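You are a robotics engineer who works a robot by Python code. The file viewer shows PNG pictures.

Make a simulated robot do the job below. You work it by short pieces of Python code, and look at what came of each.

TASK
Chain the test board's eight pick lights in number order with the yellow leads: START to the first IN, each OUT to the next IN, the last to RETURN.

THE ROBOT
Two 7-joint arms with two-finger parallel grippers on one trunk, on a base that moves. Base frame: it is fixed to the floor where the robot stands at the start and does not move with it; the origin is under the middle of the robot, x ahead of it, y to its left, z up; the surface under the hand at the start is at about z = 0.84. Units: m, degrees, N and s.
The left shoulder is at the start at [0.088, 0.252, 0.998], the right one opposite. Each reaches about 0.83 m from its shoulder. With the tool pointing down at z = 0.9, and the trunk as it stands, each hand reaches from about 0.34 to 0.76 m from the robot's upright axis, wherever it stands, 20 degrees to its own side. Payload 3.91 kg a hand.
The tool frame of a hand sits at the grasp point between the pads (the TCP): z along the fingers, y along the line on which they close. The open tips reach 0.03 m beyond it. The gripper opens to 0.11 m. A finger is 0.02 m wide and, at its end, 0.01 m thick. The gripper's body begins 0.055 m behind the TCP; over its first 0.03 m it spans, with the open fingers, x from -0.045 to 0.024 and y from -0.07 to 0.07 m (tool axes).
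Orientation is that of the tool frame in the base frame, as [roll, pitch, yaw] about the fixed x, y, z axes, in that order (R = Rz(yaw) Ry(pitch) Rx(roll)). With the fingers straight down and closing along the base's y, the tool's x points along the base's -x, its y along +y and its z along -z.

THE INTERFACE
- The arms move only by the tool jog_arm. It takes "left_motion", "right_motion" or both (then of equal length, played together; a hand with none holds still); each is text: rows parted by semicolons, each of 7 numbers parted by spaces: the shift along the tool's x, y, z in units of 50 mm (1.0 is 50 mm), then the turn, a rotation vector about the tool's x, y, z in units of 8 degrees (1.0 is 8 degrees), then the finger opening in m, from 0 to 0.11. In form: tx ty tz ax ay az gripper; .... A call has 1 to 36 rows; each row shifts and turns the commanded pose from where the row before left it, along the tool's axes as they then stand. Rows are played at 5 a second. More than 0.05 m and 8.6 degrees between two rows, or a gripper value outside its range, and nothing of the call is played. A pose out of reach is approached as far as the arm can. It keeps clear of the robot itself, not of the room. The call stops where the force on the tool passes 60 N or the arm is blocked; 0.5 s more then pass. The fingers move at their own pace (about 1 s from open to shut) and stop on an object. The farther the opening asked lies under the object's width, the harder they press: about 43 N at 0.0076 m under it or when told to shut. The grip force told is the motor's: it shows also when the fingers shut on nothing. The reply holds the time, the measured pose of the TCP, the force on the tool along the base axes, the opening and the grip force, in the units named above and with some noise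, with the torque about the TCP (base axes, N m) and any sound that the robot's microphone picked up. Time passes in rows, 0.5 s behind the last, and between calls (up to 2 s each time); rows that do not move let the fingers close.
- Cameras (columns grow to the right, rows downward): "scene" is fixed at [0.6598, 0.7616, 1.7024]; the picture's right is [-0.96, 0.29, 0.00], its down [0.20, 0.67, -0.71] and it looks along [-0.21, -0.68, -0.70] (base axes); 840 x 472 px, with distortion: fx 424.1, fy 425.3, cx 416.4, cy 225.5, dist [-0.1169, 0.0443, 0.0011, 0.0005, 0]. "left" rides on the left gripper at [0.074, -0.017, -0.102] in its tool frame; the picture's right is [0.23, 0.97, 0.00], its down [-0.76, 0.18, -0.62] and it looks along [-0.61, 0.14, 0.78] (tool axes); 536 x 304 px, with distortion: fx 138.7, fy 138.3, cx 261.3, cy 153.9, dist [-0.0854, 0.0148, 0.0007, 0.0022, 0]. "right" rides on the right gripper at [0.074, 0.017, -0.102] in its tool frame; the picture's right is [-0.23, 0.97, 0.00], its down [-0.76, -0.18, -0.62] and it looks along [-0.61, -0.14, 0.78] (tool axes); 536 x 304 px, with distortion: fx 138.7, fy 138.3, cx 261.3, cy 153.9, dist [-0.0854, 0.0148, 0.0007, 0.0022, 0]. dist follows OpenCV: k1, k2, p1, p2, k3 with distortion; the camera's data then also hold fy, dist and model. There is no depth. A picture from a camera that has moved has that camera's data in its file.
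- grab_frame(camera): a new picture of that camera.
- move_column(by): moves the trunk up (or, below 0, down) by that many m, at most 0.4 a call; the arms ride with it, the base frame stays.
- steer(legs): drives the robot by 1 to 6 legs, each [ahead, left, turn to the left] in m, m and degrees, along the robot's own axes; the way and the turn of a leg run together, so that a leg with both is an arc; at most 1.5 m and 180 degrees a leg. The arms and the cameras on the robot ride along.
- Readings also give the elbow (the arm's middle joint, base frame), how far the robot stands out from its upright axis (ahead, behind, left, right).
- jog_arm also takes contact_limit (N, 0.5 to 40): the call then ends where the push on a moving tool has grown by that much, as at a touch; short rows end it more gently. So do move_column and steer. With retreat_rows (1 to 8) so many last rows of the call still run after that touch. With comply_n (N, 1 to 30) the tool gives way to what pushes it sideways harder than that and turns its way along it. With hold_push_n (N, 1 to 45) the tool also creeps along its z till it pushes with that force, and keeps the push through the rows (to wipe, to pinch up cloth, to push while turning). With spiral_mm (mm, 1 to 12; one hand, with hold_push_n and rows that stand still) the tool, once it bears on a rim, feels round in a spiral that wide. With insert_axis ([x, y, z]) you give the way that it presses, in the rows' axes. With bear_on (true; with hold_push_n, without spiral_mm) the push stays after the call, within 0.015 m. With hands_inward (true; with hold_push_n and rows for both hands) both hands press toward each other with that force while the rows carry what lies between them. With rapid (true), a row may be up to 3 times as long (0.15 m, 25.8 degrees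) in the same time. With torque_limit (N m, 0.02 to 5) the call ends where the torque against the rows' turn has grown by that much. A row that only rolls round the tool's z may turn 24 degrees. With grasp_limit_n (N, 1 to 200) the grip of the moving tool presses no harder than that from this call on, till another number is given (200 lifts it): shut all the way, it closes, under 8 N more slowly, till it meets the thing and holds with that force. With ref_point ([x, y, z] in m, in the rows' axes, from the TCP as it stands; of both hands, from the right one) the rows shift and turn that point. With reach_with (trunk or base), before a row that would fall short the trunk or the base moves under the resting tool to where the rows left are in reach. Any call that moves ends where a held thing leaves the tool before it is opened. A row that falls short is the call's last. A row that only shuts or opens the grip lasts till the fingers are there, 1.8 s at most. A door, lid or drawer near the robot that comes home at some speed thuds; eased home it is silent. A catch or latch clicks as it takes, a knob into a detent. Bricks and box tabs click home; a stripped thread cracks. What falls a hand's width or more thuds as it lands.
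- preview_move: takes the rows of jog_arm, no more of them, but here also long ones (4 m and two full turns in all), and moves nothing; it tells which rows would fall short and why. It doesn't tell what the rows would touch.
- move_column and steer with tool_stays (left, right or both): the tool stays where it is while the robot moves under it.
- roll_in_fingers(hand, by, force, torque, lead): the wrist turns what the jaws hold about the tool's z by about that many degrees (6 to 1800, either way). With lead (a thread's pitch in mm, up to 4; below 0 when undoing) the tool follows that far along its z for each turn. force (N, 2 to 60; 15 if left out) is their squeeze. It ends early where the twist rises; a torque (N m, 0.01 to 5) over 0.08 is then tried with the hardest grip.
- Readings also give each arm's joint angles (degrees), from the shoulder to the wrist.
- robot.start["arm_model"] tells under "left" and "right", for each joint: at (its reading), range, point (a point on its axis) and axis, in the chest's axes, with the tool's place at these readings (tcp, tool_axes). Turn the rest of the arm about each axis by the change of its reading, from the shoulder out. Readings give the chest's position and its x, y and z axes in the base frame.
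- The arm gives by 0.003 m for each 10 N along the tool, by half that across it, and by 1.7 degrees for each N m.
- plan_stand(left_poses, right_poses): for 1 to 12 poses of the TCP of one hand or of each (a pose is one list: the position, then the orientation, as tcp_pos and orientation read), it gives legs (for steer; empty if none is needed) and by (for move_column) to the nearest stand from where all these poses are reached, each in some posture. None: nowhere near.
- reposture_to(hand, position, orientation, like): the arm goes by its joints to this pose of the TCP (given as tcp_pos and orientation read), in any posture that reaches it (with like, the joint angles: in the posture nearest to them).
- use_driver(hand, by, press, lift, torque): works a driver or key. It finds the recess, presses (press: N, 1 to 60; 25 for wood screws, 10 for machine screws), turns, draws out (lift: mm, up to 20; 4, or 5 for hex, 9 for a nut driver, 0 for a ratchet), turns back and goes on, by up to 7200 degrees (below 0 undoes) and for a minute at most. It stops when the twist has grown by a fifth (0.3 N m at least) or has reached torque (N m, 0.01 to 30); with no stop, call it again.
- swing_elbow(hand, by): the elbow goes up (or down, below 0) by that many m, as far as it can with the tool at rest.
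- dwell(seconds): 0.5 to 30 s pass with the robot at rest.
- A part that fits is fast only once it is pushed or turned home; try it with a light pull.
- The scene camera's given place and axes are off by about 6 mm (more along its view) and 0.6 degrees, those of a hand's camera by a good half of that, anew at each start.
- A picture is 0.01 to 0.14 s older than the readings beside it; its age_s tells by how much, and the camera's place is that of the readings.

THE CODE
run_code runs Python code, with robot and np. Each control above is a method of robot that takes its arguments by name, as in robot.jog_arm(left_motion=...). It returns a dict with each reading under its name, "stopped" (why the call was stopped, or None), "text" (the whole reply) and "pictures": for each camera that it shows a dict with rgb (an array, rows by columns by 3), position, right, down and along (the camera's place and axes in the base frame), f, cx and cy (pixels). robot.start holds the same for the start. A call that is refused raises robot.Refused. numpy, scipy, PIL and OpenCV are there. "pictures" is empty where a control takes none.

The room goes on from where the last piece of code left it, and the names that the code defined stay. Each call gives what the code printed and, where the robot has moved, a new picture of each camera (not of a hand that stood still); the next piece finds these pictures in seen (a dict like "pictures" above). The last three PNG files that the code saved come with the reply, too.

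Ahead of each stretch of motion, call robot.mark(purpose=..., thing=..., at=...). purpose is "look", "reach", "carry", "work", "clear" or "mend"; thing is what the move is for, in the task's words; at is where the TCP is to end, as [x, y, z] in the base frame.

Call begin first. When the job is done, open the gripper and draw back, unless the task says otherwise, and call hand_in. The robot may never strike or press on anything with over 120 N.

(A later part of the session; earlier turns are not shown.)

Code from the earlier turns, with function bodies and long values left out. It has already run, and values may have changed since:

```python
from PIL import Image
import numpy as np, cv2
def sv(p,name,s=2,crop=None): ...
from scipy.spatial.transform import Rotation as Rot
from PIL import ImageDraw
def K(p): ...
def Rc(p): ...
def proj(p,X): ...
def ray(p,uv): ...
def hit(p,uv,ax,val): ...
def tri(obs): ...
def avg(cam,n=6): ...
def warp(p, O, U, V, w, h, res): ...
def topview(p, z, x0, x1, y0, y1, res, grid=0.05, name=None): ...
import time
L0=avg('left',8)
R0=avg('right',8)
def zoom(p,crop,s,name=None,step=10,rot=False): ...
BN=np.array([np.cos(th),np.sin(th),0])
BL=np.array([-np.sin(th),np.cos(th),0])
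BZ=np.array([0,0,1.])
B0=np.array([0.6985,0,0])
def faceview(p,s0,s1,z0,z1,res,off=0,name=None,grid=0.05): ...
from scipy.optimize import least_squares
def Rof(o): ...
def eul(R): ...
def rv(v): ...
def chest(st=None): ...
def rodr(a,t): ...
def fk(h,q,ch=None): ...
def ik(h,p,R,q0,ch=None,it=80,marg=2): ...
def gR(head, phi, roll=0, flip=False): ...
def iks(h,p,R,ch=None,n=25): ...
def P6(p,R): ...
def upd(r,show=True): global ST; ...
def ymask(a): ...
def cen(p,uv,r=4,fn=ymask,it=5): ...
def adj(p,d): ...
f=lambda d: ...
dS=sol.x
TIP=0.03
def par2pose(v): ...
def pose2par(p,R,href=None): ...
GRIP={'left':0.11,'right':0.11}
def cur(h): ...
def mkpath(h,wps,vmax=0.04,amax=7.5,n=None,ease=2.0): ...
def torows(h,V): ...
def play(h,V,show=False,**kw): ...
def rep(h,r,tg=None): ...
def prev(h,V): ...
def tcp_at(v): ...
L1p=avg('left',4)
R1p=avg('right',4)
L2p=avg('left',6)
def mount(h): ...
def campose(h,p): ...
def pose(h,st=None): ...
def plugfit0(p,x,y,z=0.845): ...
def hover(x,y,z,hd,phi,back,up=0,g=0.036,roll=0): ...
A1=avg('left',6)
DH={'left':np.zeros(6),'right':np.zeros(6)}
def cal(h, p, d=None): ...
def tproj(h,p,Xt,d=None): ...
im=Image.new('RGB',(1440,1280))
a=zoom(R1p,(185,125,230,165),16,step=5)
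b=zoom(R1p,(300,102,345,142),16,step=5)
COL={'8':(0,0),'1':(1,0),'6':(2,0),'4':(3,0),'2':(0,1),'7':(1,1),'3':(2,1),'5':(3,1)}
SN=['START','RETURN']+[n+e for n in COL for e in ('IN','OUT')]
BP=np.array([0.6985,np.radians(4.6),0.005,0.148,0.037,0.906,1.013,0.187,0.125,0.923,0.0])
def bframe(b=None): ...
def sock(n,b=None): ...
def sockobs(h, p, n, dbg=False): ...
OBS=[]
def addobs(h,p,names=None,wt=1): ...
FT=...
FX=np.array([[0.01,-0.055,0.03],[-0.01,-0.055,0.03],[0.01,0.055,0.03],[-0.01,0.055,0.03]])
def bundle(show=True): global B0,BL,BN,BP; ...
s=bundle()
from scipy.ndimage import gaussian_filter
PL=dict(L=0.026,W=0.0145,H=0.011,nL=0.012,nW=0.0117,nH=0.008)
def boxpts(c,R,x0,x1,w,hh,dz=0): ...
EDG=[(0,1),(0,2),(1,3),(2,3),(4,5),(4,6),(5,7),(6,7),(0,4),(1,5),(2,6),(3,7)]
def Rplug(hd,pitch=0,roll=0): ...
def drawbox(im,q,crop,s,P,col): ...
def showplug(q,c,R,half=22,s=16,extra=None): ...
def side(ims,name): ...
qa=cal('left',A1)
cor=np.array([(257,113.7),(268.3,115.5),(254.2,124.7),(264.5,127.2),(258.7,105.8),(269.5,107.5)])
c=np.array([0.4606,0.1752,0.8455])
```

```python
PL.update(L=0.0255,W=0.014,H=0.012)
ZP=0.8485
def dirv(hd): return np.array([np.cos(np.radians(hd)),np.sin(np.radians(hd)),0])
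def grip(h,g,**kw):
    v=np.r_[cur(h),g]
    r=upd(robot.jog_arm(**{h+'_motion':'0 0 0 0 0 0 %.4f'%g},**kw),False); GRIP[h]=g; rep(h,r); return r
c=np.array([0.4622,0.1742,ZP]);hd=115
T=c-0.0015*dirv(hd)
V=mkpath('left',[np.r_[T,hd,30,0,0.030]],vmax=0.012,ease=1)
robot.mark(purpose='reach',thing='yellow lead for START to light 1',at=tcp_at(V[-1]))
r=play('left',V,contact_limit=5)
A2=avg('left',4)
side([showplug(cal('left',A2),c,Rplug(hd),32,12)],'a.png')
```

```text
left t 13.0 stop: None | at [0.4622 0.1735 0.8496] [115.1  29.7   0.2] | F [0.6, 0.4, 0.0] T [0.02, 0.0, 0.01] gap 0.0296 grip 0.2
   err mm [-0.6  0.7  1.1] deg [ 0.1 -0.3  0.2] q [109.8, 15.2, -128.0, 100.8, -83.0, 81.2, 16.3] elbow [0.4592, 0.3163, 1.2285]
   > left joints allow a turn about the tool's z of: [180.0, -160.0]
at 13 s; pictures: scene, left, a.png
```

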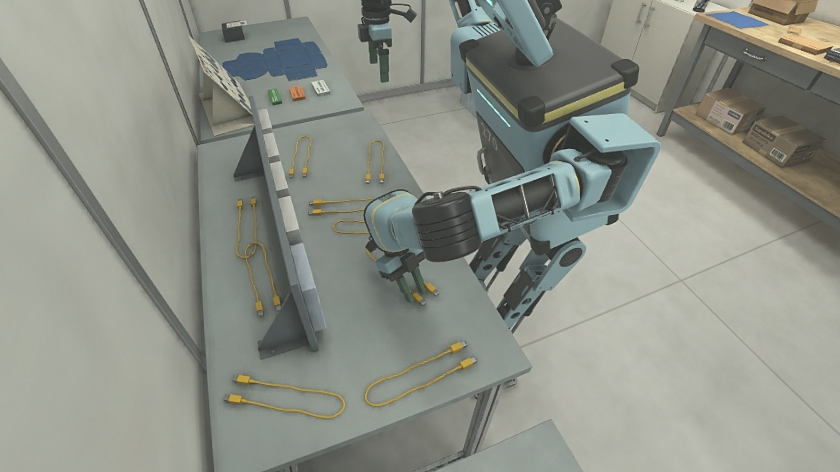

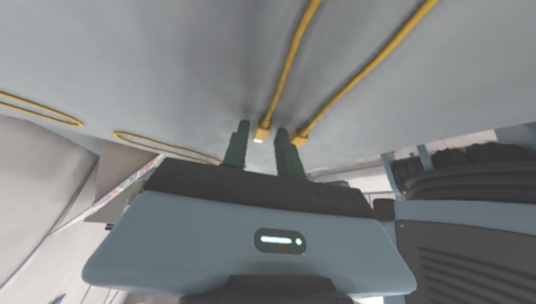

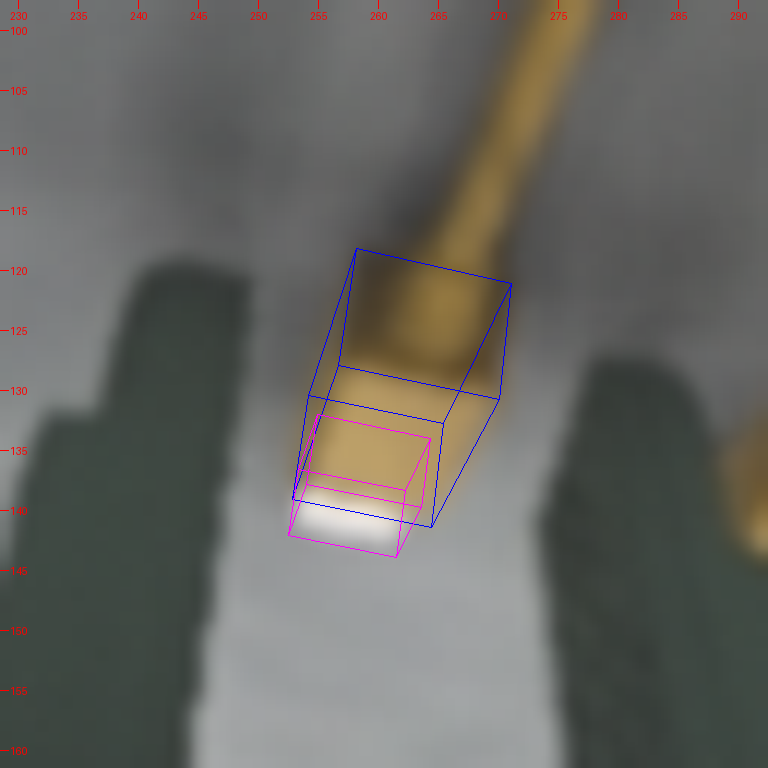

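```python
r=grip('left',0.0)
A3=avg('left',6)
side([showplug(cal('left',A3),c,Rplug(hd),32,12)],'a.png')
```

```text
left t 13.6 stop: None | at [0.4621 0.1733 0.8497] [115.1  29.7   0.2] | F [-0.6, -0.6, -0.3] T [0.0, 0.01, 0.03] gap 0.0137 grip 42.7
   > left_mean force: [-0.08, -0.18, 0.19]
   > right_mean force: [-0.09, -0.14, -0.49]
   > left joints allow a turn about the tool's z of: [180.0, -160.0]
at 14 s; pictures: scene, left, a.png
```

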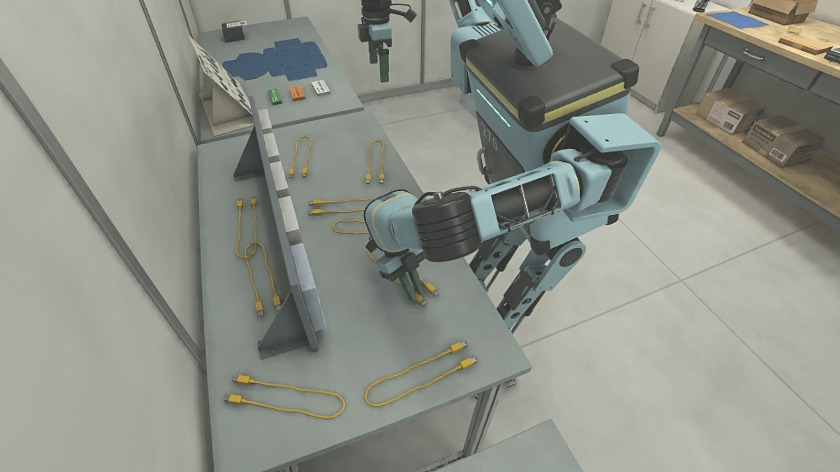

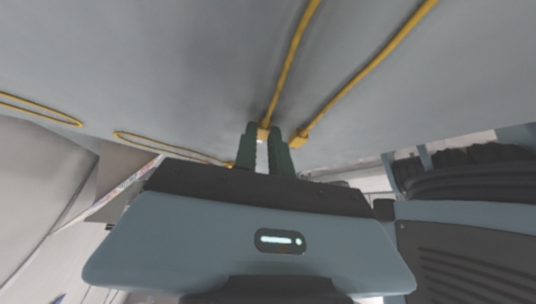

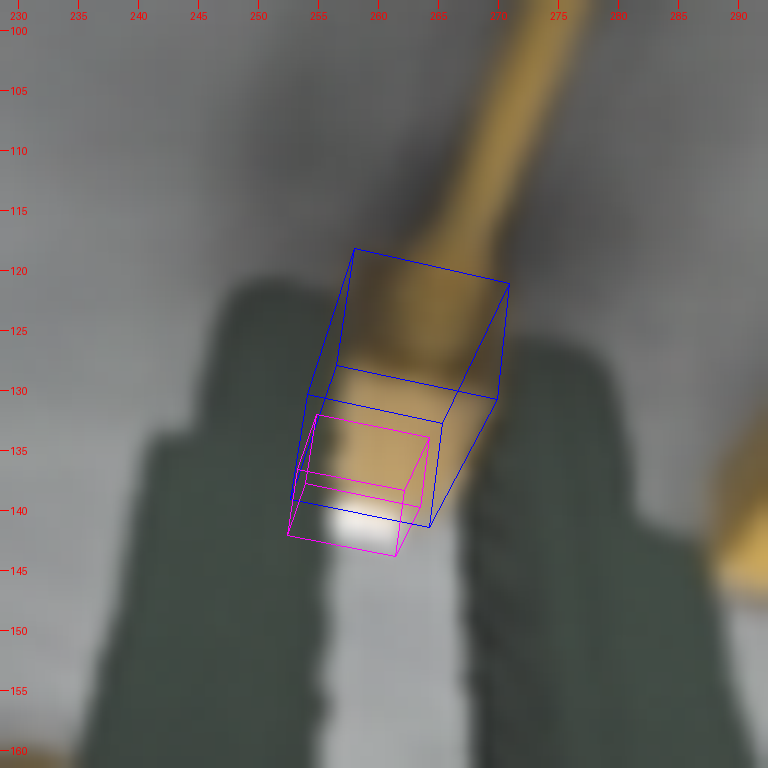

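```python
HOLD={}
def sethold(h,c,hd,pitch=0):
    p,R=pose(h); o=R.T@(c-p); o[1]=0
    Rp=Rplug(cur(h)[3],pitch); 
    ph=np.degrees(np.arctan2(-(R.T@Rp[:,0])[0]*-1,(R.T@Rp[:,0])[2]))
    a=R.T@Rp[:,0]; a[1]=0; a/=np.linalg.norm(a)
    HOLD[h]=dict(o=o,a=a); print('hold',o,'lean',90-np.degrees(np.arccos(a[2])))
def heldpose(h,pr=None):
    p,R=pr or pose(h); a=HOLD[h]['a']; y=np.array([0,1.,0]); Rt=np.stack([a,y,np.cross(a,y)],1)
    return p+R@HOLD[h]['o'],R@Rt
def lean(h): return 90-np.degrees(np.arccos(HOLD[h]['a'][2]))
NOSE=lambda: PL['L']/2+PL['nL']
def insertpar(h,X,gap,g=0.0):
    # nose tip at gap before the face
    hd=np.degrees(BP[1]); hd=hd+360*np.round((INSH.get(h,0)-hd)/360); ph=lean(h); R=par2pose([0,0,0,hd,ph,0])[1]
    c=X-BN*(gap+NOSE()); p=c-R@HOLD[h]['o']
    return np.r_[p+R[:,2]*TIP,hd,ph,0,g]
INSH={}
sethold('left',c,hd)
w=insertpar('left',sock('1IN'),0.022);print(w)
v0=cur('left')
V=mkpath('left',[[v0[0]+0.008,v0[1]-0.008,0.88,108,30,0,0],[0.57,0.03,0.93,55,30,0,0],np.r_[w[:3]-BN*0.025+[0,0.01,0.003],10,w[4:]],w],vmax=0.03);print(len(V));prev('left',V)
robot.mark(purpose='carry',thing='yellow lead to IN of light 1',at=tcp_at(insertpar('left',sock('1IN'),-0.012)))
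r=play('left',V)
I1=avg('left',6)
cc,RR=heldpose('left')
def sockbox(n,X=None): 
    X=sock(n) if X is None else X
    return boxpts(X,Rplug(np.degrees(BP[1])),0,0.0001,0.012,0.0085)
side([showplug(cal('left',I1),cc,RR,32,12,[sockbox('1IN')])],'a.png')
faceview(cal('left',I1),-0.26,0.09,0.86,0.99,0.00022,name='b.png',grid=0.01)
```

```text
hold [-0.0001  0.      0.0314] lean 29.707335703984768
[ 0.6653 -0.1109  0.9074  4.6654 29.7073  0.      0.    ]
18
preview: every row is in reach
left t 17.6 stop: None | at [ 0.6658 -0.1113  0.9048] [ 4.8 29.6  0.4] | F [0.3, 0.4, -0.6] T [0.01, 0.01, 0.02] gap 0.0137 grip 43.0
   err mm [ 0.5 -0.3 -2.6] deg [ 0.1 -0.1  0.4] q [107.8, -15.0, -118.8, 61.9, -106.4, 63.1, -87.7] elbow [0.4465, 0.1397, 1.218]
   > left joints allow a turn about the tool's z of: [80.0, -280.0]
at 18 s; pictures: scene, left, a.png, b.png
```

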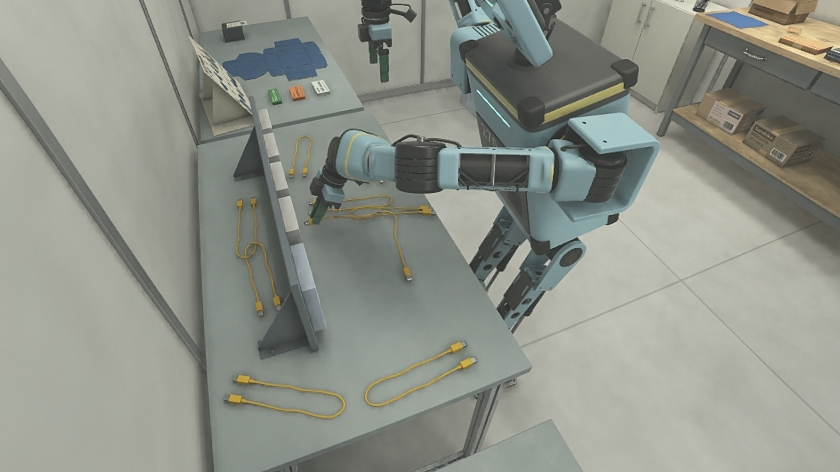

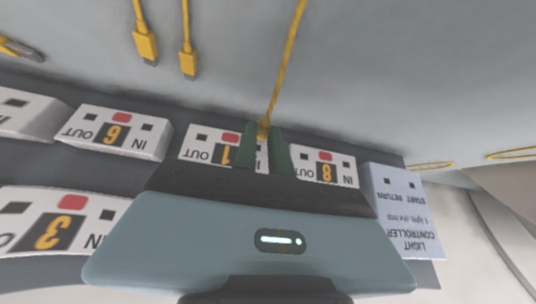

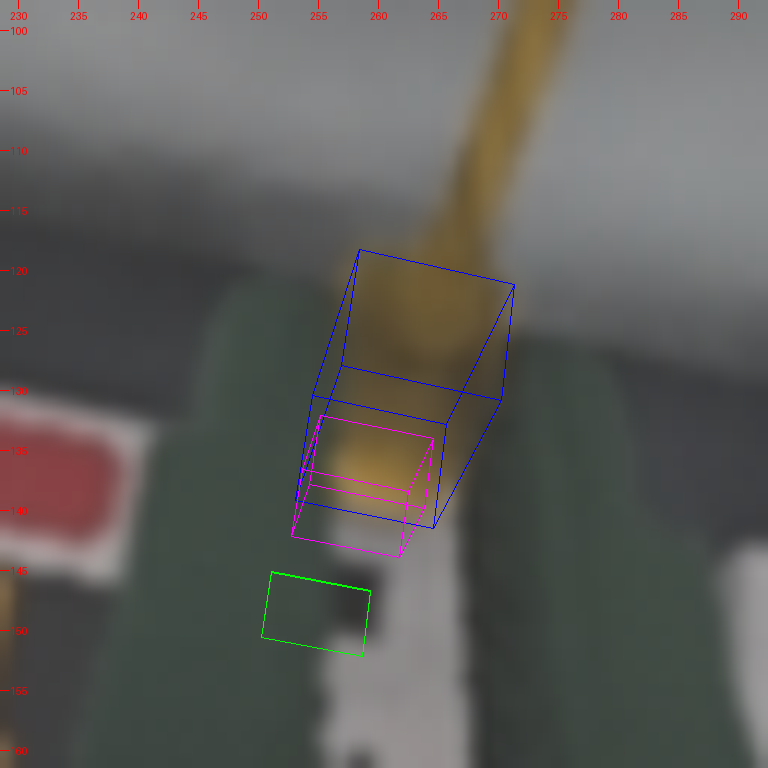

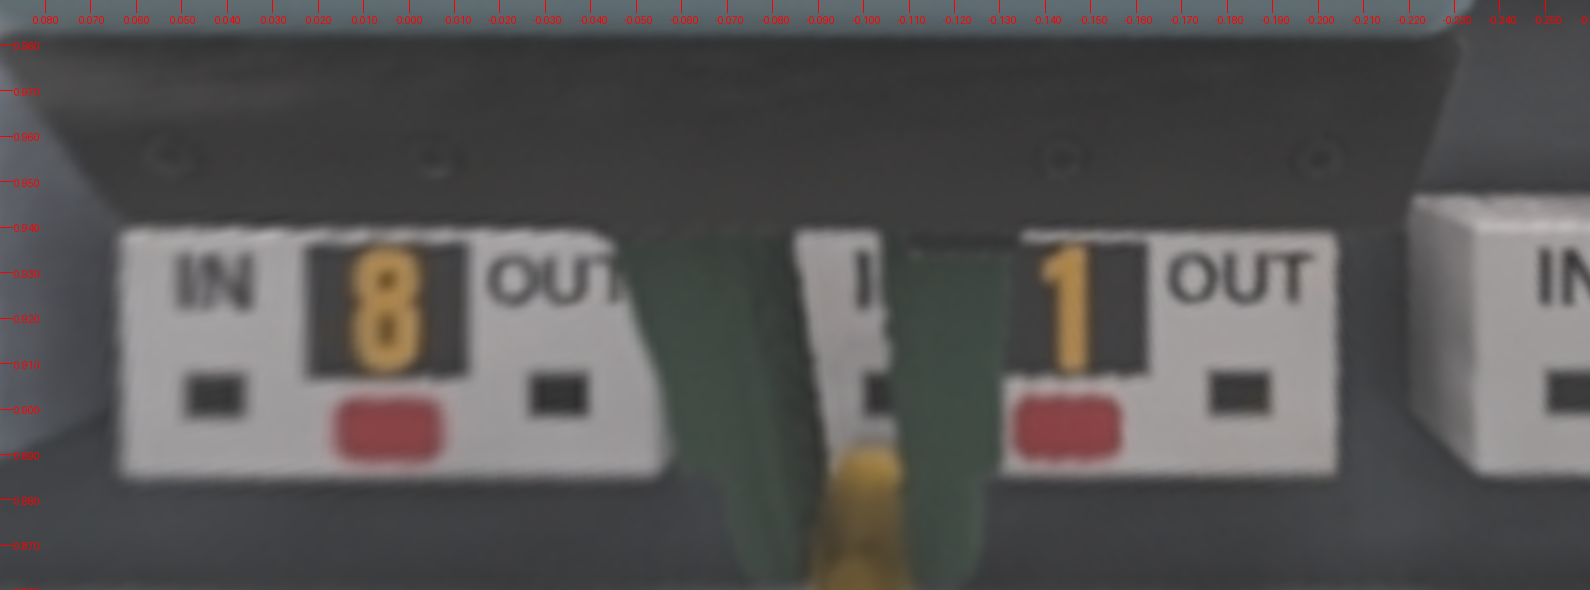

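```python
for n in SN:
    o=sockobs('left',I1,n,True)
    if o is not None: print(n,o[1],np.round(np.array([(o[2]-sock(n))@BL,(o[2]-sock(n))[2]])*1000,1))
print(addobs('left',I1))
def bundle(show=True,sp=0.0006):
    global BP,B0,BN,BL,PICD
    keys=[];grp={}
    for h,p,n,uv,wt in OBS:
        k=(h,tuple(np.round(p['position'],5)))
        if k not in grp: grp[k]=[p,[],[],wt];keys.append(k)
        grp[k][1].append(n);grp[k][2].append(uv)
    def f(x):
        b=x[:11];d={'left':x[11:17],'right':x[17:23]};o=[];e=x[23:].reshape(-1,3)
        SS={n:sock(n,b) for n in SN}
        for i,k in enumerate(keys):
            p,ns,uvs,wt=grp[k]
            o.append((proj(cal(k[0],p,d[k[0]]),np.array([SS[n] for n in ns])-e[i])-np.array(uvs)).ravel()/0.12*wt)
        for h in d:
            o.append((tproj(h,FT[h][0],FX,d[h])-np.array(FT[h][1])).ravel()/0.3); o.append(d[h][:3]/0.002); o.append(d[h][3:]/0.005)
        o.append(e.ravel()/sp)
        return np.concatenate(o)
    s=least_squares(f,np.r_[BP,DH['left'],DH['right'],np.zeros(3*len(keys))],loss='soft_l1',x_scale=0.001)
    BP=s.x[:11];DH['left']=s.x[11:17];DH['right']=s.x[17:23]; B0,BN,BL=bframe()
    PICD={k:e for k,e in zip(keys,s.x[23:].reshape(-1,3))}
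    if show:
        print('BP',BP,'yaw',np.degrees(BP[1]));print(DH);print('rms px',np.sqrt(np.mean((s.fun[:2*len(OBS)]*.12)**2)),'fingers',np.round(s.fun[2*len(OBS):2*len(OBS)+28],1))
        for k in keys[-8:]: print(k[0],np.round(k[1],3),np.round(PICD[k]*1000,1))
    return s
s=bundle()
def scene(n=3): return adj(avg('scene',n),dS)
S2=scene();topview(S2,0.845,0.3,0.8,-0.5,0.45,0.0007,name='a.png')
```

```text
START True [ 0.9 -2.7]
RETURN True [ 1.1 -2.6]
8IN True [ 0.3 -3.2]
8OUT True [ 0.6 -3. ]
1IN False [-2.5 -1.9]
1OUT True [ 0.6 -2.5]
6IN True [ 0.2 -2.4]
6OUT True [-0.4 -2.2]
2IN False [  8.3 -22.1]
2OUT False [-7.   2.7]
7IN False [21.3  0.2]
7OUT False [-9.7 -8.4]
3IN False [ 0.5 -1.4]
['START', 'RETURN', '8IN', '8OUT', '1OUT', '6IN', '6OUT']
BP [0.7044 0.0761 0.0045 0.1499 0.038  0.9032 1.0133 0.1914 0.1275 0.9192 0.0001] yaw 4.360260732236656
{'left': array([-0.0003, -0.0012, -0.0024, -0.0006, -0.0016, -0.0055]), 'right': array([-0.0015,  0.0003,  0.0013, -0.0006, -0.0027,  0.002 ])}
rms px 0.057472242682049084 fingers [ 0.1 -0.9 -0.   0.4  0.4 -0.4 -1.7  0.6 -0.2 -0.6 -1.2 -0.1 -0.3 -1.1 -0.   0.1  0.4 -0.1  0.4 -0.3 -0.5  0.2 -0.7  0.2  0.6 -0.1 -0.5  0.4]
left [0.4   0.02  1.277] [ 0.5  0.3 -0.2]
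left [0.499 0.018 1.277] [ 0.5  1.2 -0.4]
left [0.422 0.026 1.161] [-0.8 -0.1  0.1]
right [ 0.253 -0.266  1.352] [-0.  -0.2 -0.1]
right [ 0.35  -0.265  1.352] [ 0.1 -0.1  0.1]
left [ 0.538 -0.14   0.983] [-0.4 -0.6  0.5]
at 18 s; pictures: a.png
```

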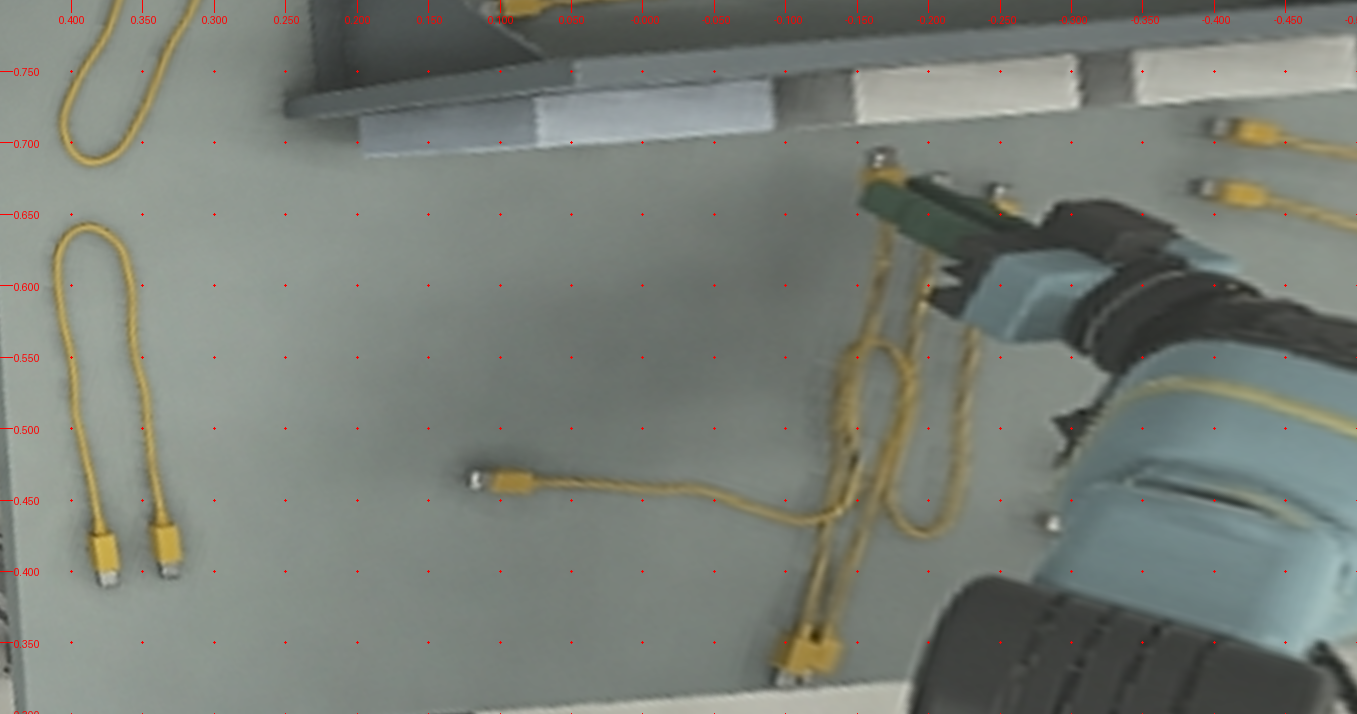

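```python
from scipy.optimize import minimize
SSF=4
def _poly(lab,q,P,o,val):
    uv=(proj(q,P)-o+.5)*SSF-.5
    if not np.isfinite(uv).all(): return
    hull=cv2.convexHull(np.round(uv*16).astype(np.int32))
    m=np.zeros(lab.shape[1:],np.uint8); cv2.fillConvexPoly(m,hull,255,cv2.LINE_AA,4); m=m.astype(np.float32)/255
    lab*=(1-m); lab[val]+=m
FACES=[([0,1,2,3],[-1,0,0]),([4,5,6,7],[1,0,0]),([0,1,4,5],[0,-1,0]),([2,3,6,7],[0,1,0]),([0,2,4,6],[0,0,-1]),([1,3,5,7],[0,0,1])]
def ring(c,R,x,r): 
    t=np.linspace(0,2*np.pi,12,endpoint=False); return c+np.stack([np.full(12,x),r*np.cos(t),r*np.sin(t)],1)@R.T
def render(q,c,R,o,n,pl,sig):
    lab=np.zeros((14,n*SSF,n*SSF),np.float32)
    e=0.5*np.linalg.norm(q['position']-c)/q['f']/SSF*2*0.6
    body=boxpts(c,R,-pl['L']/2+e/2,pl['L']/2-e/2,pl['W']-e,pl['H']-e); nose=boxpts(c,R,pl['L']/2,pl['L']/2+pl['nL']-e/2,pl['nW']-e,pl['nH']-e)
    v=R.T@(q['position']-c)
    def dbox(P,base):
        for i,(ix,nv) in enumerate(FACES):
            if (R@nv)@(q['position']-P[ix].mean(0))>0: _poly(lab,q,P[ix],o,base+i)
    def dcone():
        if v[0]<0: _poly(lab,q,np.r_[ring(c,R,-pl['L']/2,0.0038),ring(c,R,-pl['L']/2-0.009,0.0028)],o,12)
        _poly(lab,q,np.r_[ring(c,R,-pl['L']/2-0.009,0.002),ring(c,R,-pl['L']/2-0.04,0.002)],o,13)
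        if v[0]>=0: _poly(lab,q,np.r_[ring(c,R,-pl['L']/2,0.0038),ring(c,R,-pl['L']/2-0.009,0.0028)],o,12)
    if v[0]<pl['L']/2: dbox(nose,6)
    if v[0]>=-pl['L']/2: dcone()
    dbox(body,0)
    if v[0]<-pl['L']/2: dcone()
    if v[0]>=pl['L']/2: dbox(nose,6)
    out=[cv2.resize(l,(n,n),interpolation=cv2.INTER_AREA) for l in lab]
    return np.array(out)
def ycc(a): 
    a=np.asarray(a,float); Y=a@[.299,.587,.114]; return Y,(a[...,2]-Y)*.564,(a[...,0]-Y)*.713
def fitplug(q,mk,x0,sc,pl=None,sig=(0.75,1.4),marg=2.5,show=False,greenmask=True,plf=None):
    pl=pl or PL
    c,R=mk(x0); P=np.r_[boxpts(c,R,-pl['L']/2-0.002,pl['L']/2+pl['nL'],pl['W'],pl['H'])]
    uv=proj(q,P); n=int(np.ptp(uv,axis=0).max())+14; o=np.round((uv.min(0)+uv.max(0))/2-n/2).astype(int)
    img=cv2.copyMakeBorder(q['fl'].astype(np.float32),60,60,60,60,cv2.BORDER_REPLICATE)[o[1]+60:o[1]+60+n,o[0]+60:o[0]+60+n]
    m=np.zeros((n,n),np.uint8); cv2.fillConvexPoly(m,cv2.convexHull(np.round((uv-o)*16).astype(np.int32)),1,8,4)
    dist=cv2.distanceTransform(1-m,cv2.DIST_L2,3); W=(dist<=marg)
    ch=ycc(img)
    if greenmask:
        g=(img[...,1]>img[...,0]+3)&(ch[0]<95); g=cv2.dilate(g.astype(np.uint8),np.ones((3,3)))>0; W&=~g
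    jj,ii=np.mgrid[:n,:n]/n-.5
    def model(x):
        c,R=mk(x); lab=render(q,c,R,o,n,plf(x) if plf else pl,sig); bg=np.clip(1-lab.sum(0),0,1)
        foot=np.zeros((1,n*SSF,n*SSF),np.float32)
        fp=boxpts(c,R,-pl['L']/2,pl['L']/2+pl['nL']*.5,pl['W'],pl['H']); fp[:,2]=fp[:,2].min(); _poly(foot,q,fp,o,0)
        foot=cv2.resize(foot[0],(n,n),interpolation=cv2.INTER_AREA); pxs=q['f']/np.linalg.norm(q['position']-c)
        sh=[gaussian_filter(foot,s*pxs)*bg for s in (0.002,0.006)]
        Bs=np.concatenate([lab,[bg,bg*ii,bg*jj],sh,[lab[5]*ii,lab[5]*jj]]); Bs=Bs[Bs.sum((1,2))!=0]
        res=[];mod=[]
        for k in range(3):
            s=sig[0] if k==0 else sig[1]
            if k<2: Bb=gaussian_filter(Bs,(0,s,s),mode='nearest'); A=Bb[:,W].T
            y=ch[k][W]; mu=y.mean(); co=np.linalg.solve(A.T@A+0.02*np.eye(A.shape[1]),A.T@(y-mu))
            res.append((A@co+mu-y)*(1 if k==0 else 2)); mod.append(np.tensordot(co,Bb,1)+mu)
        return np.concatenate(res),mod
    sc=np.array(sc,float); x0=np.array(x0,float)
    def fun(z): return model(x0+z*sc)[0]
    def jac(z): return np.stack([(fun(z+.3*e)-fun(z-.3*e))/.6 for e in np.eye(len(z))],1)
    s=least_squares(fun,np.zeros(len(x0)),jac,loss='soft_l1',f_scale=5,max_nfev=25,xtol=1e-3,ftol=1e-4)
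    x=x0+s.x*sc; rms=np.sqrt(np.mean(s.fun**2))
    if show:
        mod=model(x)[1]; Y,cb,cr=mod; Rr=Y+cr/.713; Bb=Y+cb/.564; G=(Y-.299*Rr-.114*Bb)/.587
        mm=np.stack([Rr,G,Bb],-1)*W[...,None]; Image.fromarray(np.clip(np.concatenate([img,img*W[...,None],mm],1),0,255).astype(np.uint8)).resize((n*3*12,n*12),Image.NEAREST).save(show)
    return x,rms
def ontable(z,roll=0): return lambda x:(np.array([x[0],x[1],z]),Rplug(x[2],0,roll))
t0=time.time()
for z in (0.8445,0.846,0.8475,0.849):
    print(z,[(np.round(x,4),round(e,1)) for x,e in [fitplug(cal(h,p),ontable(z),[0.4622,0.1742+(0.8485-z)*(1.3 if p is A1 or p is A2 else 0),115],[.001,.001,3],show='a.png' if p is A1 else 'b.png' if p is A2 else False) for h,p in (('left',A1),('left',A2),('left',L1p),('left',L0))]])
print(time.time()-t0)
```

```text
0.8445 [(array([  0.4598,   0.1786, 113.0536]), np.float64(4.7)), (array([  0.4593,   0.1782, 113.6886]), np.float64(4.0)), (array([  0.4614,   0.1727, 114.8953]), np.float64(2.8)), (array([  0.4617,   0.1741, 115.5044]), np.float64(2.3))]
0.846 [(array([  0.4609,   0.1767, 113.0375]), np.float64(5.0)), (array([  0.4608,   0.176 , 113.3052]), np.float64(4.4)), (array([  0.4616,   0.1722, 114.9709]), np.float64(2.8)), (array([  0.4615,   0.1736, 115.5853]), np.float64(2.4))]
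0.8475 [(array([  0.462 ,   0.1749, 113.0157]), np.float64(5.1)), (array([  0.4621,   0.174 , 113.3133]), np.float64(4.7)), (array([  0.4617,   0.1716, 115.0708]), np.float64(2.8)), (array([  0.4613,   0.173 , 115.5656]), np.float64(2.4))]
0.849 [(array([  0.463 ,   0.1731, 112.9821]), np.float64(5.4)), (array([  0.4632,   0.1722, 113.8217]), np.float64(5.2)), (array([  0.4618,   0.1711, 115.1097]), np.float64(2.9)), (array([  0.4611,   0.1724, 115.7451]), np.float64(2.5))]
4.609870672225952
at 18 s; pictures: a.png, b.png
```

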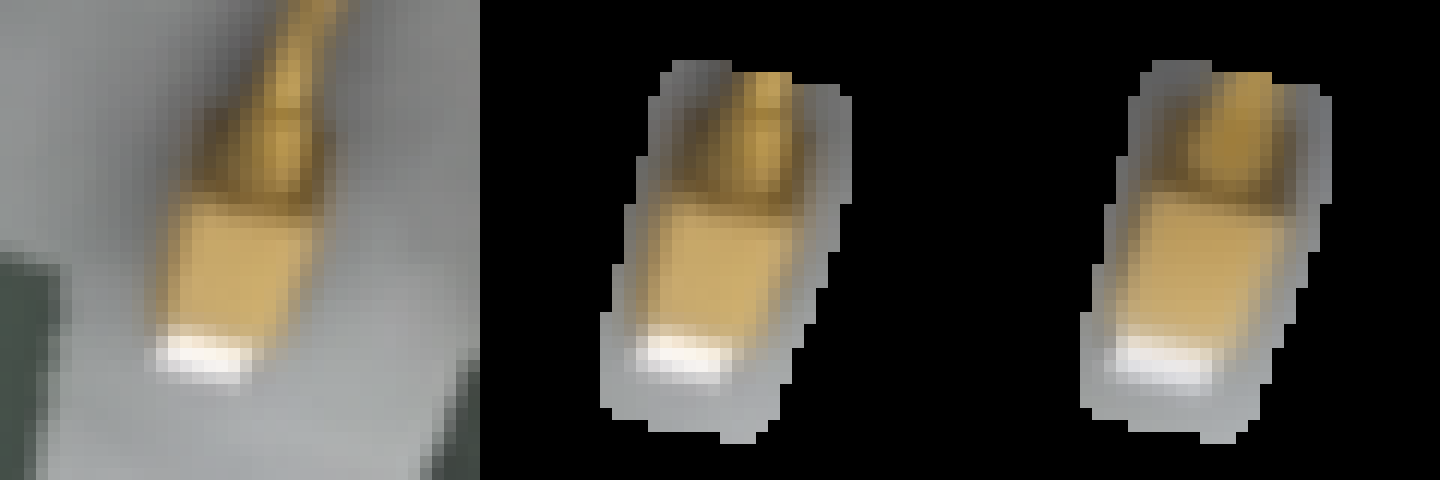

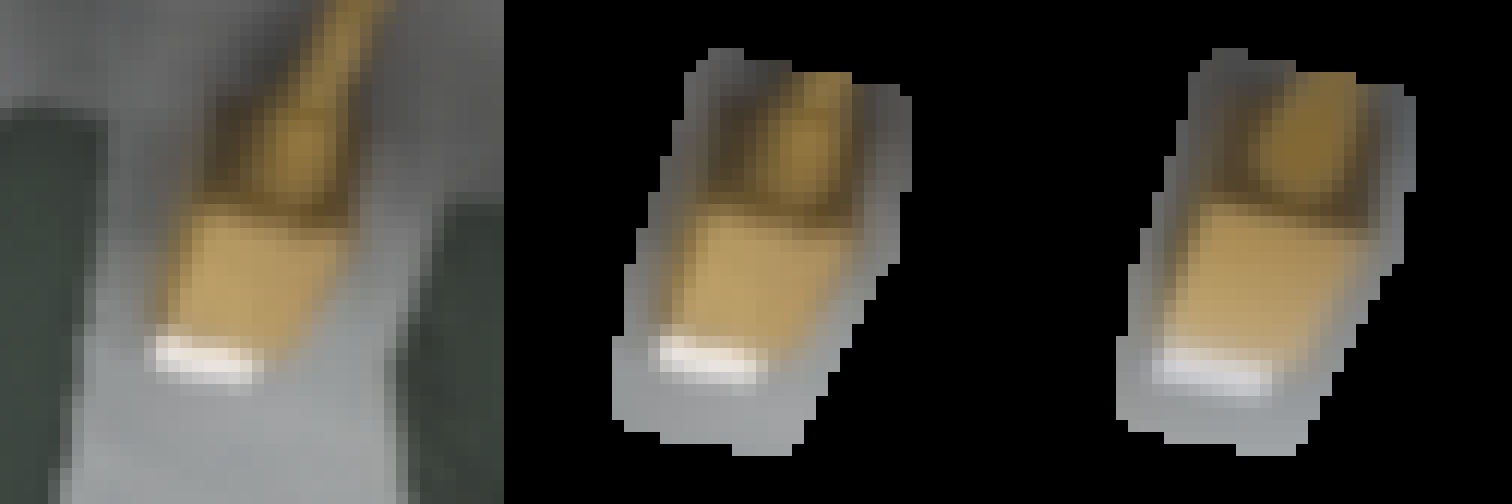

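```python
def calp(h,p):
    q=cal(h,p); k=(h,tuple(np.round(p['position'],5)))
    if k in PICD: q['position']=q['position']+PICD[k]
    return q
def plf(x): return dict(L=x[3],W=x[4],H=x[5],nL=x[6],nW=x[7],nH=0.008)
for nm,p,x0 in [('A1',A1,[0.4615,0.175,113]),('A2',A2,[0.4615,0.175,113]),('I1a',I1,[0.653,-0.207,-10]),('I1b',I1,[0.646,-0.251,-10]),('L2a',L2p,[0.653,-0.207,-10]),('L2b',L2p,[0.646,-0.251,-10]),('L1',L1p,[0.4615,0.173,115]),('L1',L1p,[0.4215,0.157,113])]:
    q=calp('left',p)
    x,e=fitplug(q,ontable(0.8465),x0,[.001,.001,3])
    x,e=fitplug(q,ontable(0.8465),np.r_[x,0.0255,0.014,0.012,0.012,0.0117],[.001,.001,3]+[.001]*5,plf=plf,sig=(0.65,1.2),show='a.png' if nm=='I1b' else False)
    print(nm,x,e)
for z in (0.844,0.846,0.848):
    for x0 in ([0.653,-0.207,-10],[0.646,-0.251,-10]):
        print(z,[np.round(fitplug(calp(h,p),ontable(z),x0,[.001,.001,3])[0],4) for h,p in (('left',I1),('left',L2p),('left',L1p),('left',L0),('right',R1p))])
zoom(I1,(120,10,220,90),10,'b.png')
```

```text
A1 [  0.4609   0.1768 113.1942   0.0244   0.0137   0.0111   0.0108   0.01  ] 4.411756796091846
A2 [  0.4604   0.1764 114.1694   0.0245   0.0138   0.0105   0.0099   0.0093] 3.8013709228670836
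I1a [ 0.6535 -0.2072 -4.0015  0.0252  0.014   0.0105  0.0097  0.0131] 3.333670007446665
I1b [ 0.6464 -0.249  -9.4759  0.0251  0.0141  0.0107  0.01    0.0122] 4.051395265069625
L2a [ 0.654  -0.2059 -9.4313  0.026   0.014   0.0108  0.0099  0.0138] 3.3534280817779636
L2b [ 0.6465 -0.2487 -9.0962  0.0251  0.0143  0.0113  0.0105  0.0134] 3.1409270136377336
L1 [  0.4621   0.1732 114.5842   0.0237   0.0138   0.0159   0.0122   0.01  ] 2.004125278912504
L1 [  0.422    0.1558 113.8793   0.024    0.0143   0.0128   0.0115   0.0095] 2.757205652704362
0.844 [array([ 0.655 , -0.2082, -3.4599]), array([ 0.6555, -0.2074, -8.5512]), array([ 0.6554, -0.2079, -9.1353]), array([ 0.6555, -0.2073, -9.2412]), array([  0.6554,  -0.2077, -10.7015])]
0.844 [array([ 0.6479, -0.2506, -9.2258]), array([ 0.6478, -0.2507, -8.7697]), array([ 0.6477, -0.2513, -9.7941]), array([ 0.6475, -0.2504, -8.5542]), array([ 0.6474, -0.2506, -9.9139])]
0.846 [array([ 0.6532, -0.2072, -3.3583]), array([ 0.6539, -0.2058, -8.345 ]), array([ 0.6547, -0.2069, -9.1063]), array([ 0.6543, -0.2063, -9.1517]), array([  0.6542,  -0.208 , -10.6815])]
0.846 [array([ 0.6462, -0.249 , -9.2796]), array([ 0.6462, -0.2489, -8.8892]), array([ 0.647 , -0.2501, -9.6859]), array([ 0.6463, -0.2491, -8.6119]), array([  0.646 ,  -0.2506, -10.0213])]
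0.848 [array([ 0.6514, -0.2062, -3.55  ]), array([ 0.6523, -0.2044, -8.4556]), array([ 0.6539, -0.2058, -9.0364]), array([ 0.6531, -0.2051, -9.0702]), array([  0.653 ,  -0.2084, -11.1514])]
0.848 [array([ 0.6446, -0.2473, -9.4269]), array([ 0.6447, -0.2471, -8.8266]), array([ 0.6462, -0.2488, -9.8892]), array([ 0.6452, -0.2478, -8.4128]), array([  0.6447,  -0.2507, -10.0198])]
at 18 s; pictures: b.png
```

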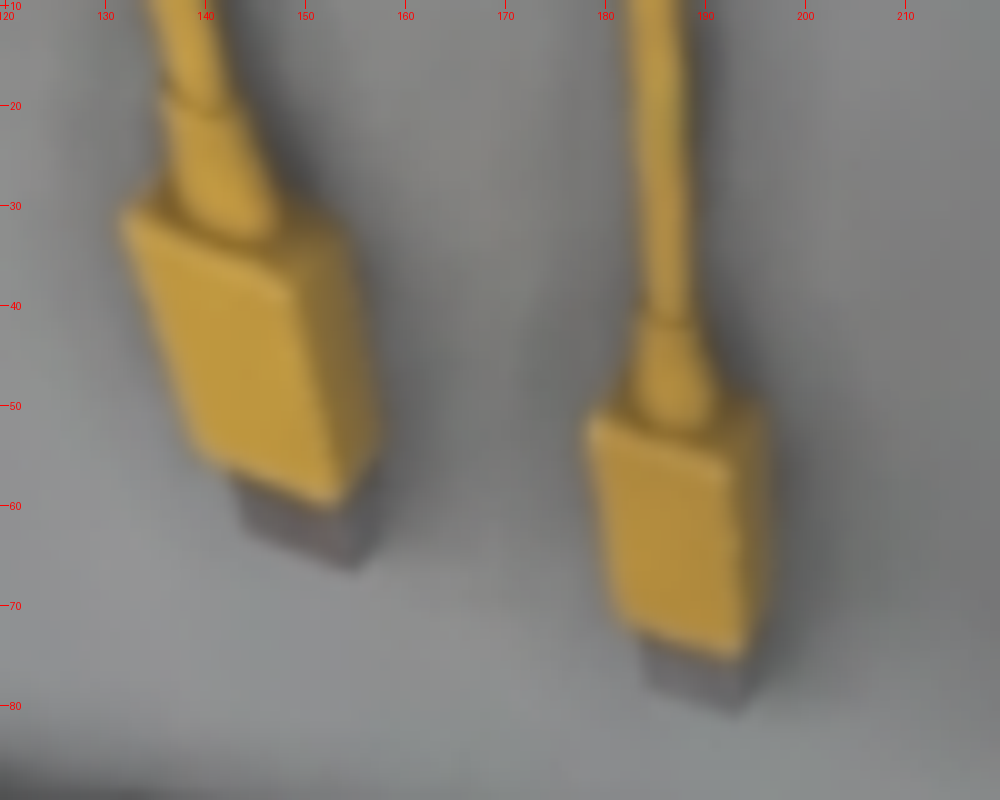

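```python
PL.update(L=0.025,W=0.0141,H=0.0108,nL=0.0105,nW=0.0117,nH=0.008); ZP=0.845
def sethold(h,c,pr,Rp=None):
    p,R=pr; o=R.T@(c-p); o[1]=0
    d=-R[:,0]+R[:,2]; d[2]=0; 
    a=R.T@(Rp[:,0] if Rp is not None else d); a[1]=0; a/=np.linalg.norm(a)
    HOLD[h]=dict(o=o,a=a); print('hold',np.round(o*1000,1),'lean %.1f'%lean(h))
x,e=fitplug(cal('left',A2),ontable(ZP),[0.46,0.177,114],[.001,.001,3],sig=(0.65,1.2));print(x,e)
sethold('left',np.r_[x[:2],ZP],A3['tool'],Rplug(x[2]))
def localsock(h,p,n,show=True):
    # where socket n lies in this picture's frame, from the open sockets round it
    q=cal(h,p); ns=[];uvs=[]
    for m in SN:
        if m in FILLED: continue
        uv=sockobs(h,p,m)
        if uv is not None and np.linalg.norm(uv-proj(q,sock(m)))<3.5: ns.append(m);uvs.append(uv)
    if not ns: print('no sockets seen'); return sock(n)
    X=np.array([sock(m) for m in ns]); w=1/(1+(np.linalg.norm(X-sock(n),axis=1)/0.15)**2)
    s=least_squares(lambda e:np.r_[((proj(q,X+e)-np.array(uvs))*w[:,None]).ravel()/0.1,e/0.001],np.zeros(3),loss='soft_l1',x_scale=.001)
    if show: print('seen',ns,'shift mm',np.round(s.x*1000,1),'res',np.round(np.abs(s.fun[:-3]).max()*.1,2))
    return sock(n)+s.x
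FILLED=set()
def noserel(h,X):
    c,R=heldpose(h); t=c+R[:,0]*NOSE()-X
    e=Rot.from_matrix(Rplug(np.degrees(BP[1])).T@R).as_euler('ZYX',degrees=True)
    return np.round(np.array([t@BN,t@BL,t[2]])*1000,1),np.round(e,1)
X=localsock('left',I1,'1IN');print(noserel('left',X))
V=mkpath('left',[insertpar('left',X,0.003)],vmax=0.008,ease=1)
r=play('left',V)
I2=avg('left',6);X2=localsock('left',I2,'1IN');print(noserel('left',X2))
cc,RR=heldpose('left')
def sockbox(X): return boxpts(X,Rplug(np.degrees(BP[1])),0,0.0001,0.013,0.0095)
q=cal('left',I2);u=proj(q,cc).astype(int)
side([showplug(q,cc,RR,22,16,[sockbox(X2)]),zoom(q,(u[0]-22,u[1]-22,u[0]+22,u[1]+22),16,step=5)],'a.png')
```

```text
[  0.4594   0.1783 113.6662] 4.054712559858976
hold [-2.6  0.  36.9] lean 29.7
seen ['START', 'RETURN', '8IN', '8OUT', '1OUT', '6IN', '6OUT'] shift mm [ 0.4  0.6 -0.5] res 0.04
(array([-18.8,  -0.9,  -2.7]), array([0.4, 0.1, 0.4]))
left t 18.9 stop: None | at [ 0.6814 -0.1105  0.9086] [ 4.4 29.9 -0.2] | F [0.0, 0.3, 0.3] T [-0.03, -0.01, 0.02] gap 0.0137 grip 42.4
   err mm [-0.  -1.5  1.2] deg [ 0.   0.2 -0.2] q [107.3, -15.0, -118.5, 58.9, -106.1, 61.8, -90.8] elbow [0.4478, 0.14, 1.2156]
   > left joints allow a turn about the tool's z of: [80.0, -290.0]
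seen ['START', 'RETURN', '8IN', '8OUT', '1OUT', '6IN', '6OUT', '3IN'] shift mm [1.3 0.4 0.2] res 0.11
(array([-4. , -1.3,  0.5]), array([ 0. , -0.2, -0.2]))
at 19 s; pictures: scene, left, a.png
```

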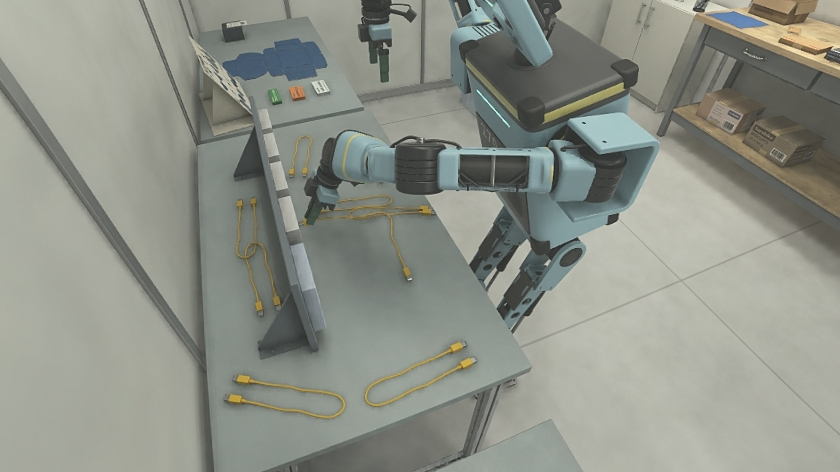

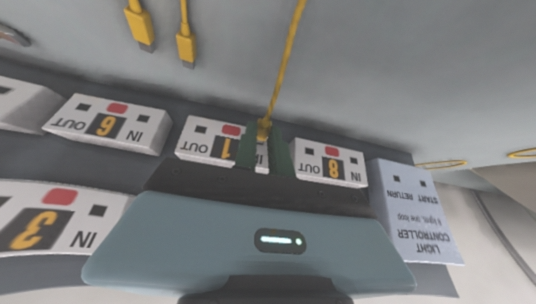

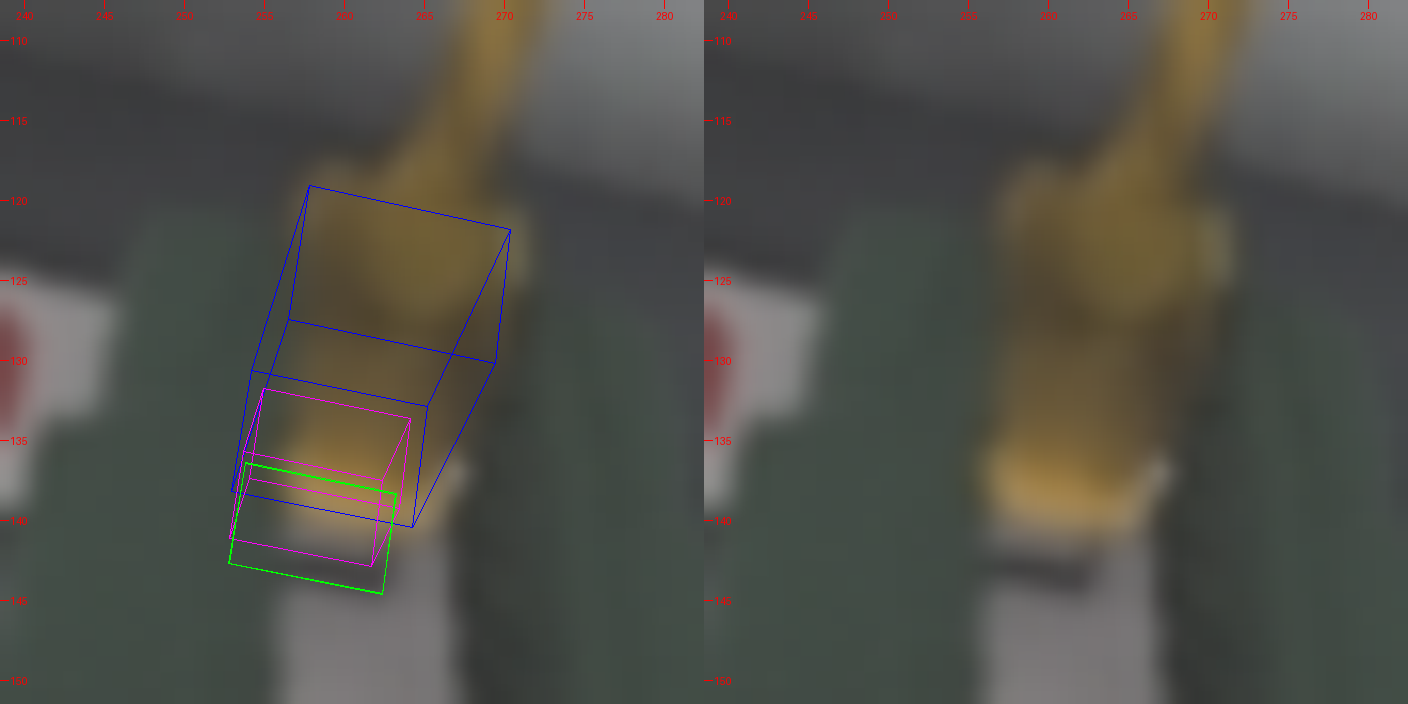

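```python
robot.mark(purpose='work',thing='yellow lead into IN of light 1',at=tcp_at(insertpar('left',sock('1IN'),-0.0105)))
V=np.array([insertpar('left',X2,g) for g in (0.003,0.0015,-0.0005,-0.003,-0.0055,-0.008,-0.0105)])
r=play('left',V,contact_limit=6)
print(noserel('left',X2))
I3=avg('left',4);X3=localsock('left',I3,'1IN');print(noserel('left',X3))
def handview(h,p,X=None,name='a.png'):
    cc,RR=heldpose(h,p.get('tool') or campose(h,p)); q=cal(h,p);u=proj(q,cc).astype(int)
    side([showplug(q,cc,RR,22,12,None if X is None else [sockbox(X)]),zoom(q,(u[0]-22,u[1]-22,u[0]+22,u[1]+22),12,step=5)],name)
handview('left',I3,X3)
```

```text
left t 21.0 stop: stopped in row 7 (left hand): the force on the tool changed by as much as was asked; the commanded pose now lies on the row's line, as far along as the tool got | at [ 0.6909 -0.1079  0.9093] [ 4.3 29.3  0.1] | F [0.5, -0.6, -0.9] T [0.04, 0.08, -0.05] gap 0.0137 grip 43.2
   err mm [-4.9  0.2  1.2] deg [-0.  -0.4  0.1] q [106.3, -15.5, -118.0, 55.2, -104.8, 61.5, -94.3] elbow [0.4468, 0.1378, 1.2124]
   > left joints allow a turn about the tool's z of: [70.0, -290.0]
   > stopped in row 7 (left hand): the force on the tool changed by as much as was asked; the commanded pose now lies on the row's line, as far along as the tool got
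(array([5.6, 0.6, 1. ]), array([-0. ,  0.4,  0.1]))
seen ['START', 'RETURN', '8IN', '8OUT', '1OUT', '6IN', '6OUT', '3IN'] shift mm [0.6 1.4 1.4] res 0.04
(array([ 6.2, -0.5, -0.2]), array([-0. ,  0.4,  0.1]))
at 21 s; pictures: scene, left, a.png
```

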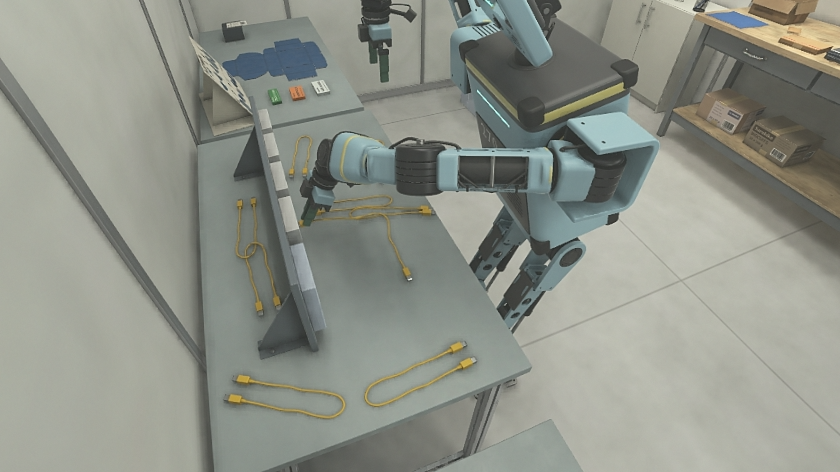

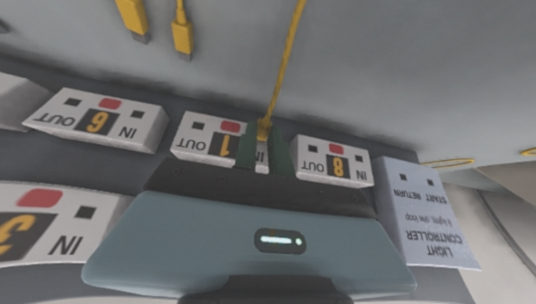

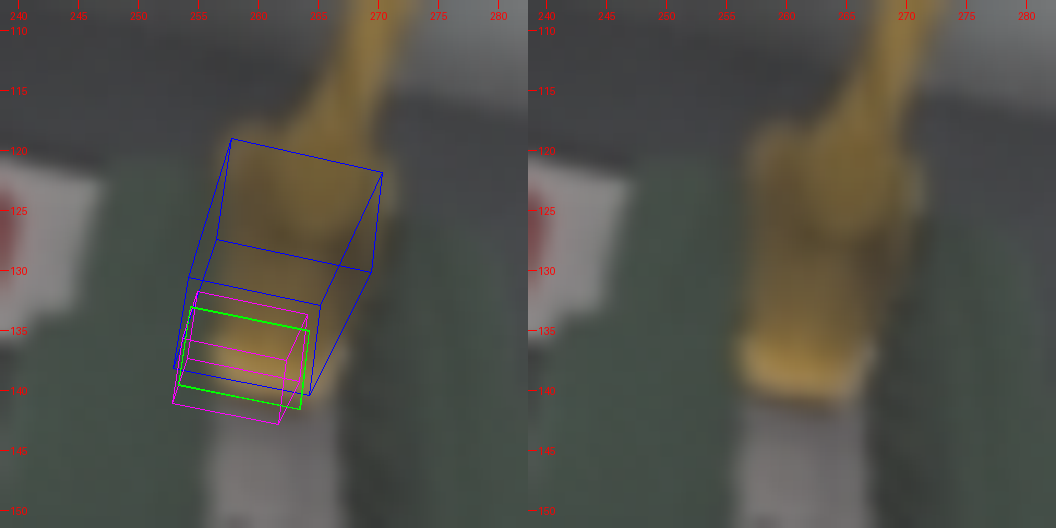

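```python
def along(h,ds,g=None):
    v=np.r_[cur(h),GRIP[h] if g is None else g]
    return np.array([v+np.r_[BN*d,0,0,0,0] for d in ds])
r=play('left',along('left',[0.002,0.004,0.006,0.008]),contact_limit=20)
I4=avg('left',4);X4=localsock('left',I4,'1IN');print(noserel('left',X4))
handview('left',I4,X4)
```

```text
left t 22.1 stop: None | at [ 0.6936 -0.1078  0.9083] [ 4.4 28.7  0.1] | F [-11.4, 1.4, 0.4] T [0.07, 0.31, 0.12] gap 0.0137 grip 43.1
   err mm [-5.3 -0.5 -1. ] deg [ 0.1 -0.7  0.1] q [105.8, -15.9, -117.5, 53.3, -103.8, 61.7, -96.3] elbow [0.4472, 0.1352, 1.207]
   > left joints allow a turn about the tool's z of: [70.0, -290.0]
seen ['START', 'RETURN', '8IN', '8OUT', '1OUT', '6IN'] shift mm [1.9 1.5 0.1] res 0.05
(array([ 7.6, -0.5, -0.3]), array([0.1, 1. , 0.1]))
at 22 s; pictures: scene, a.png
```

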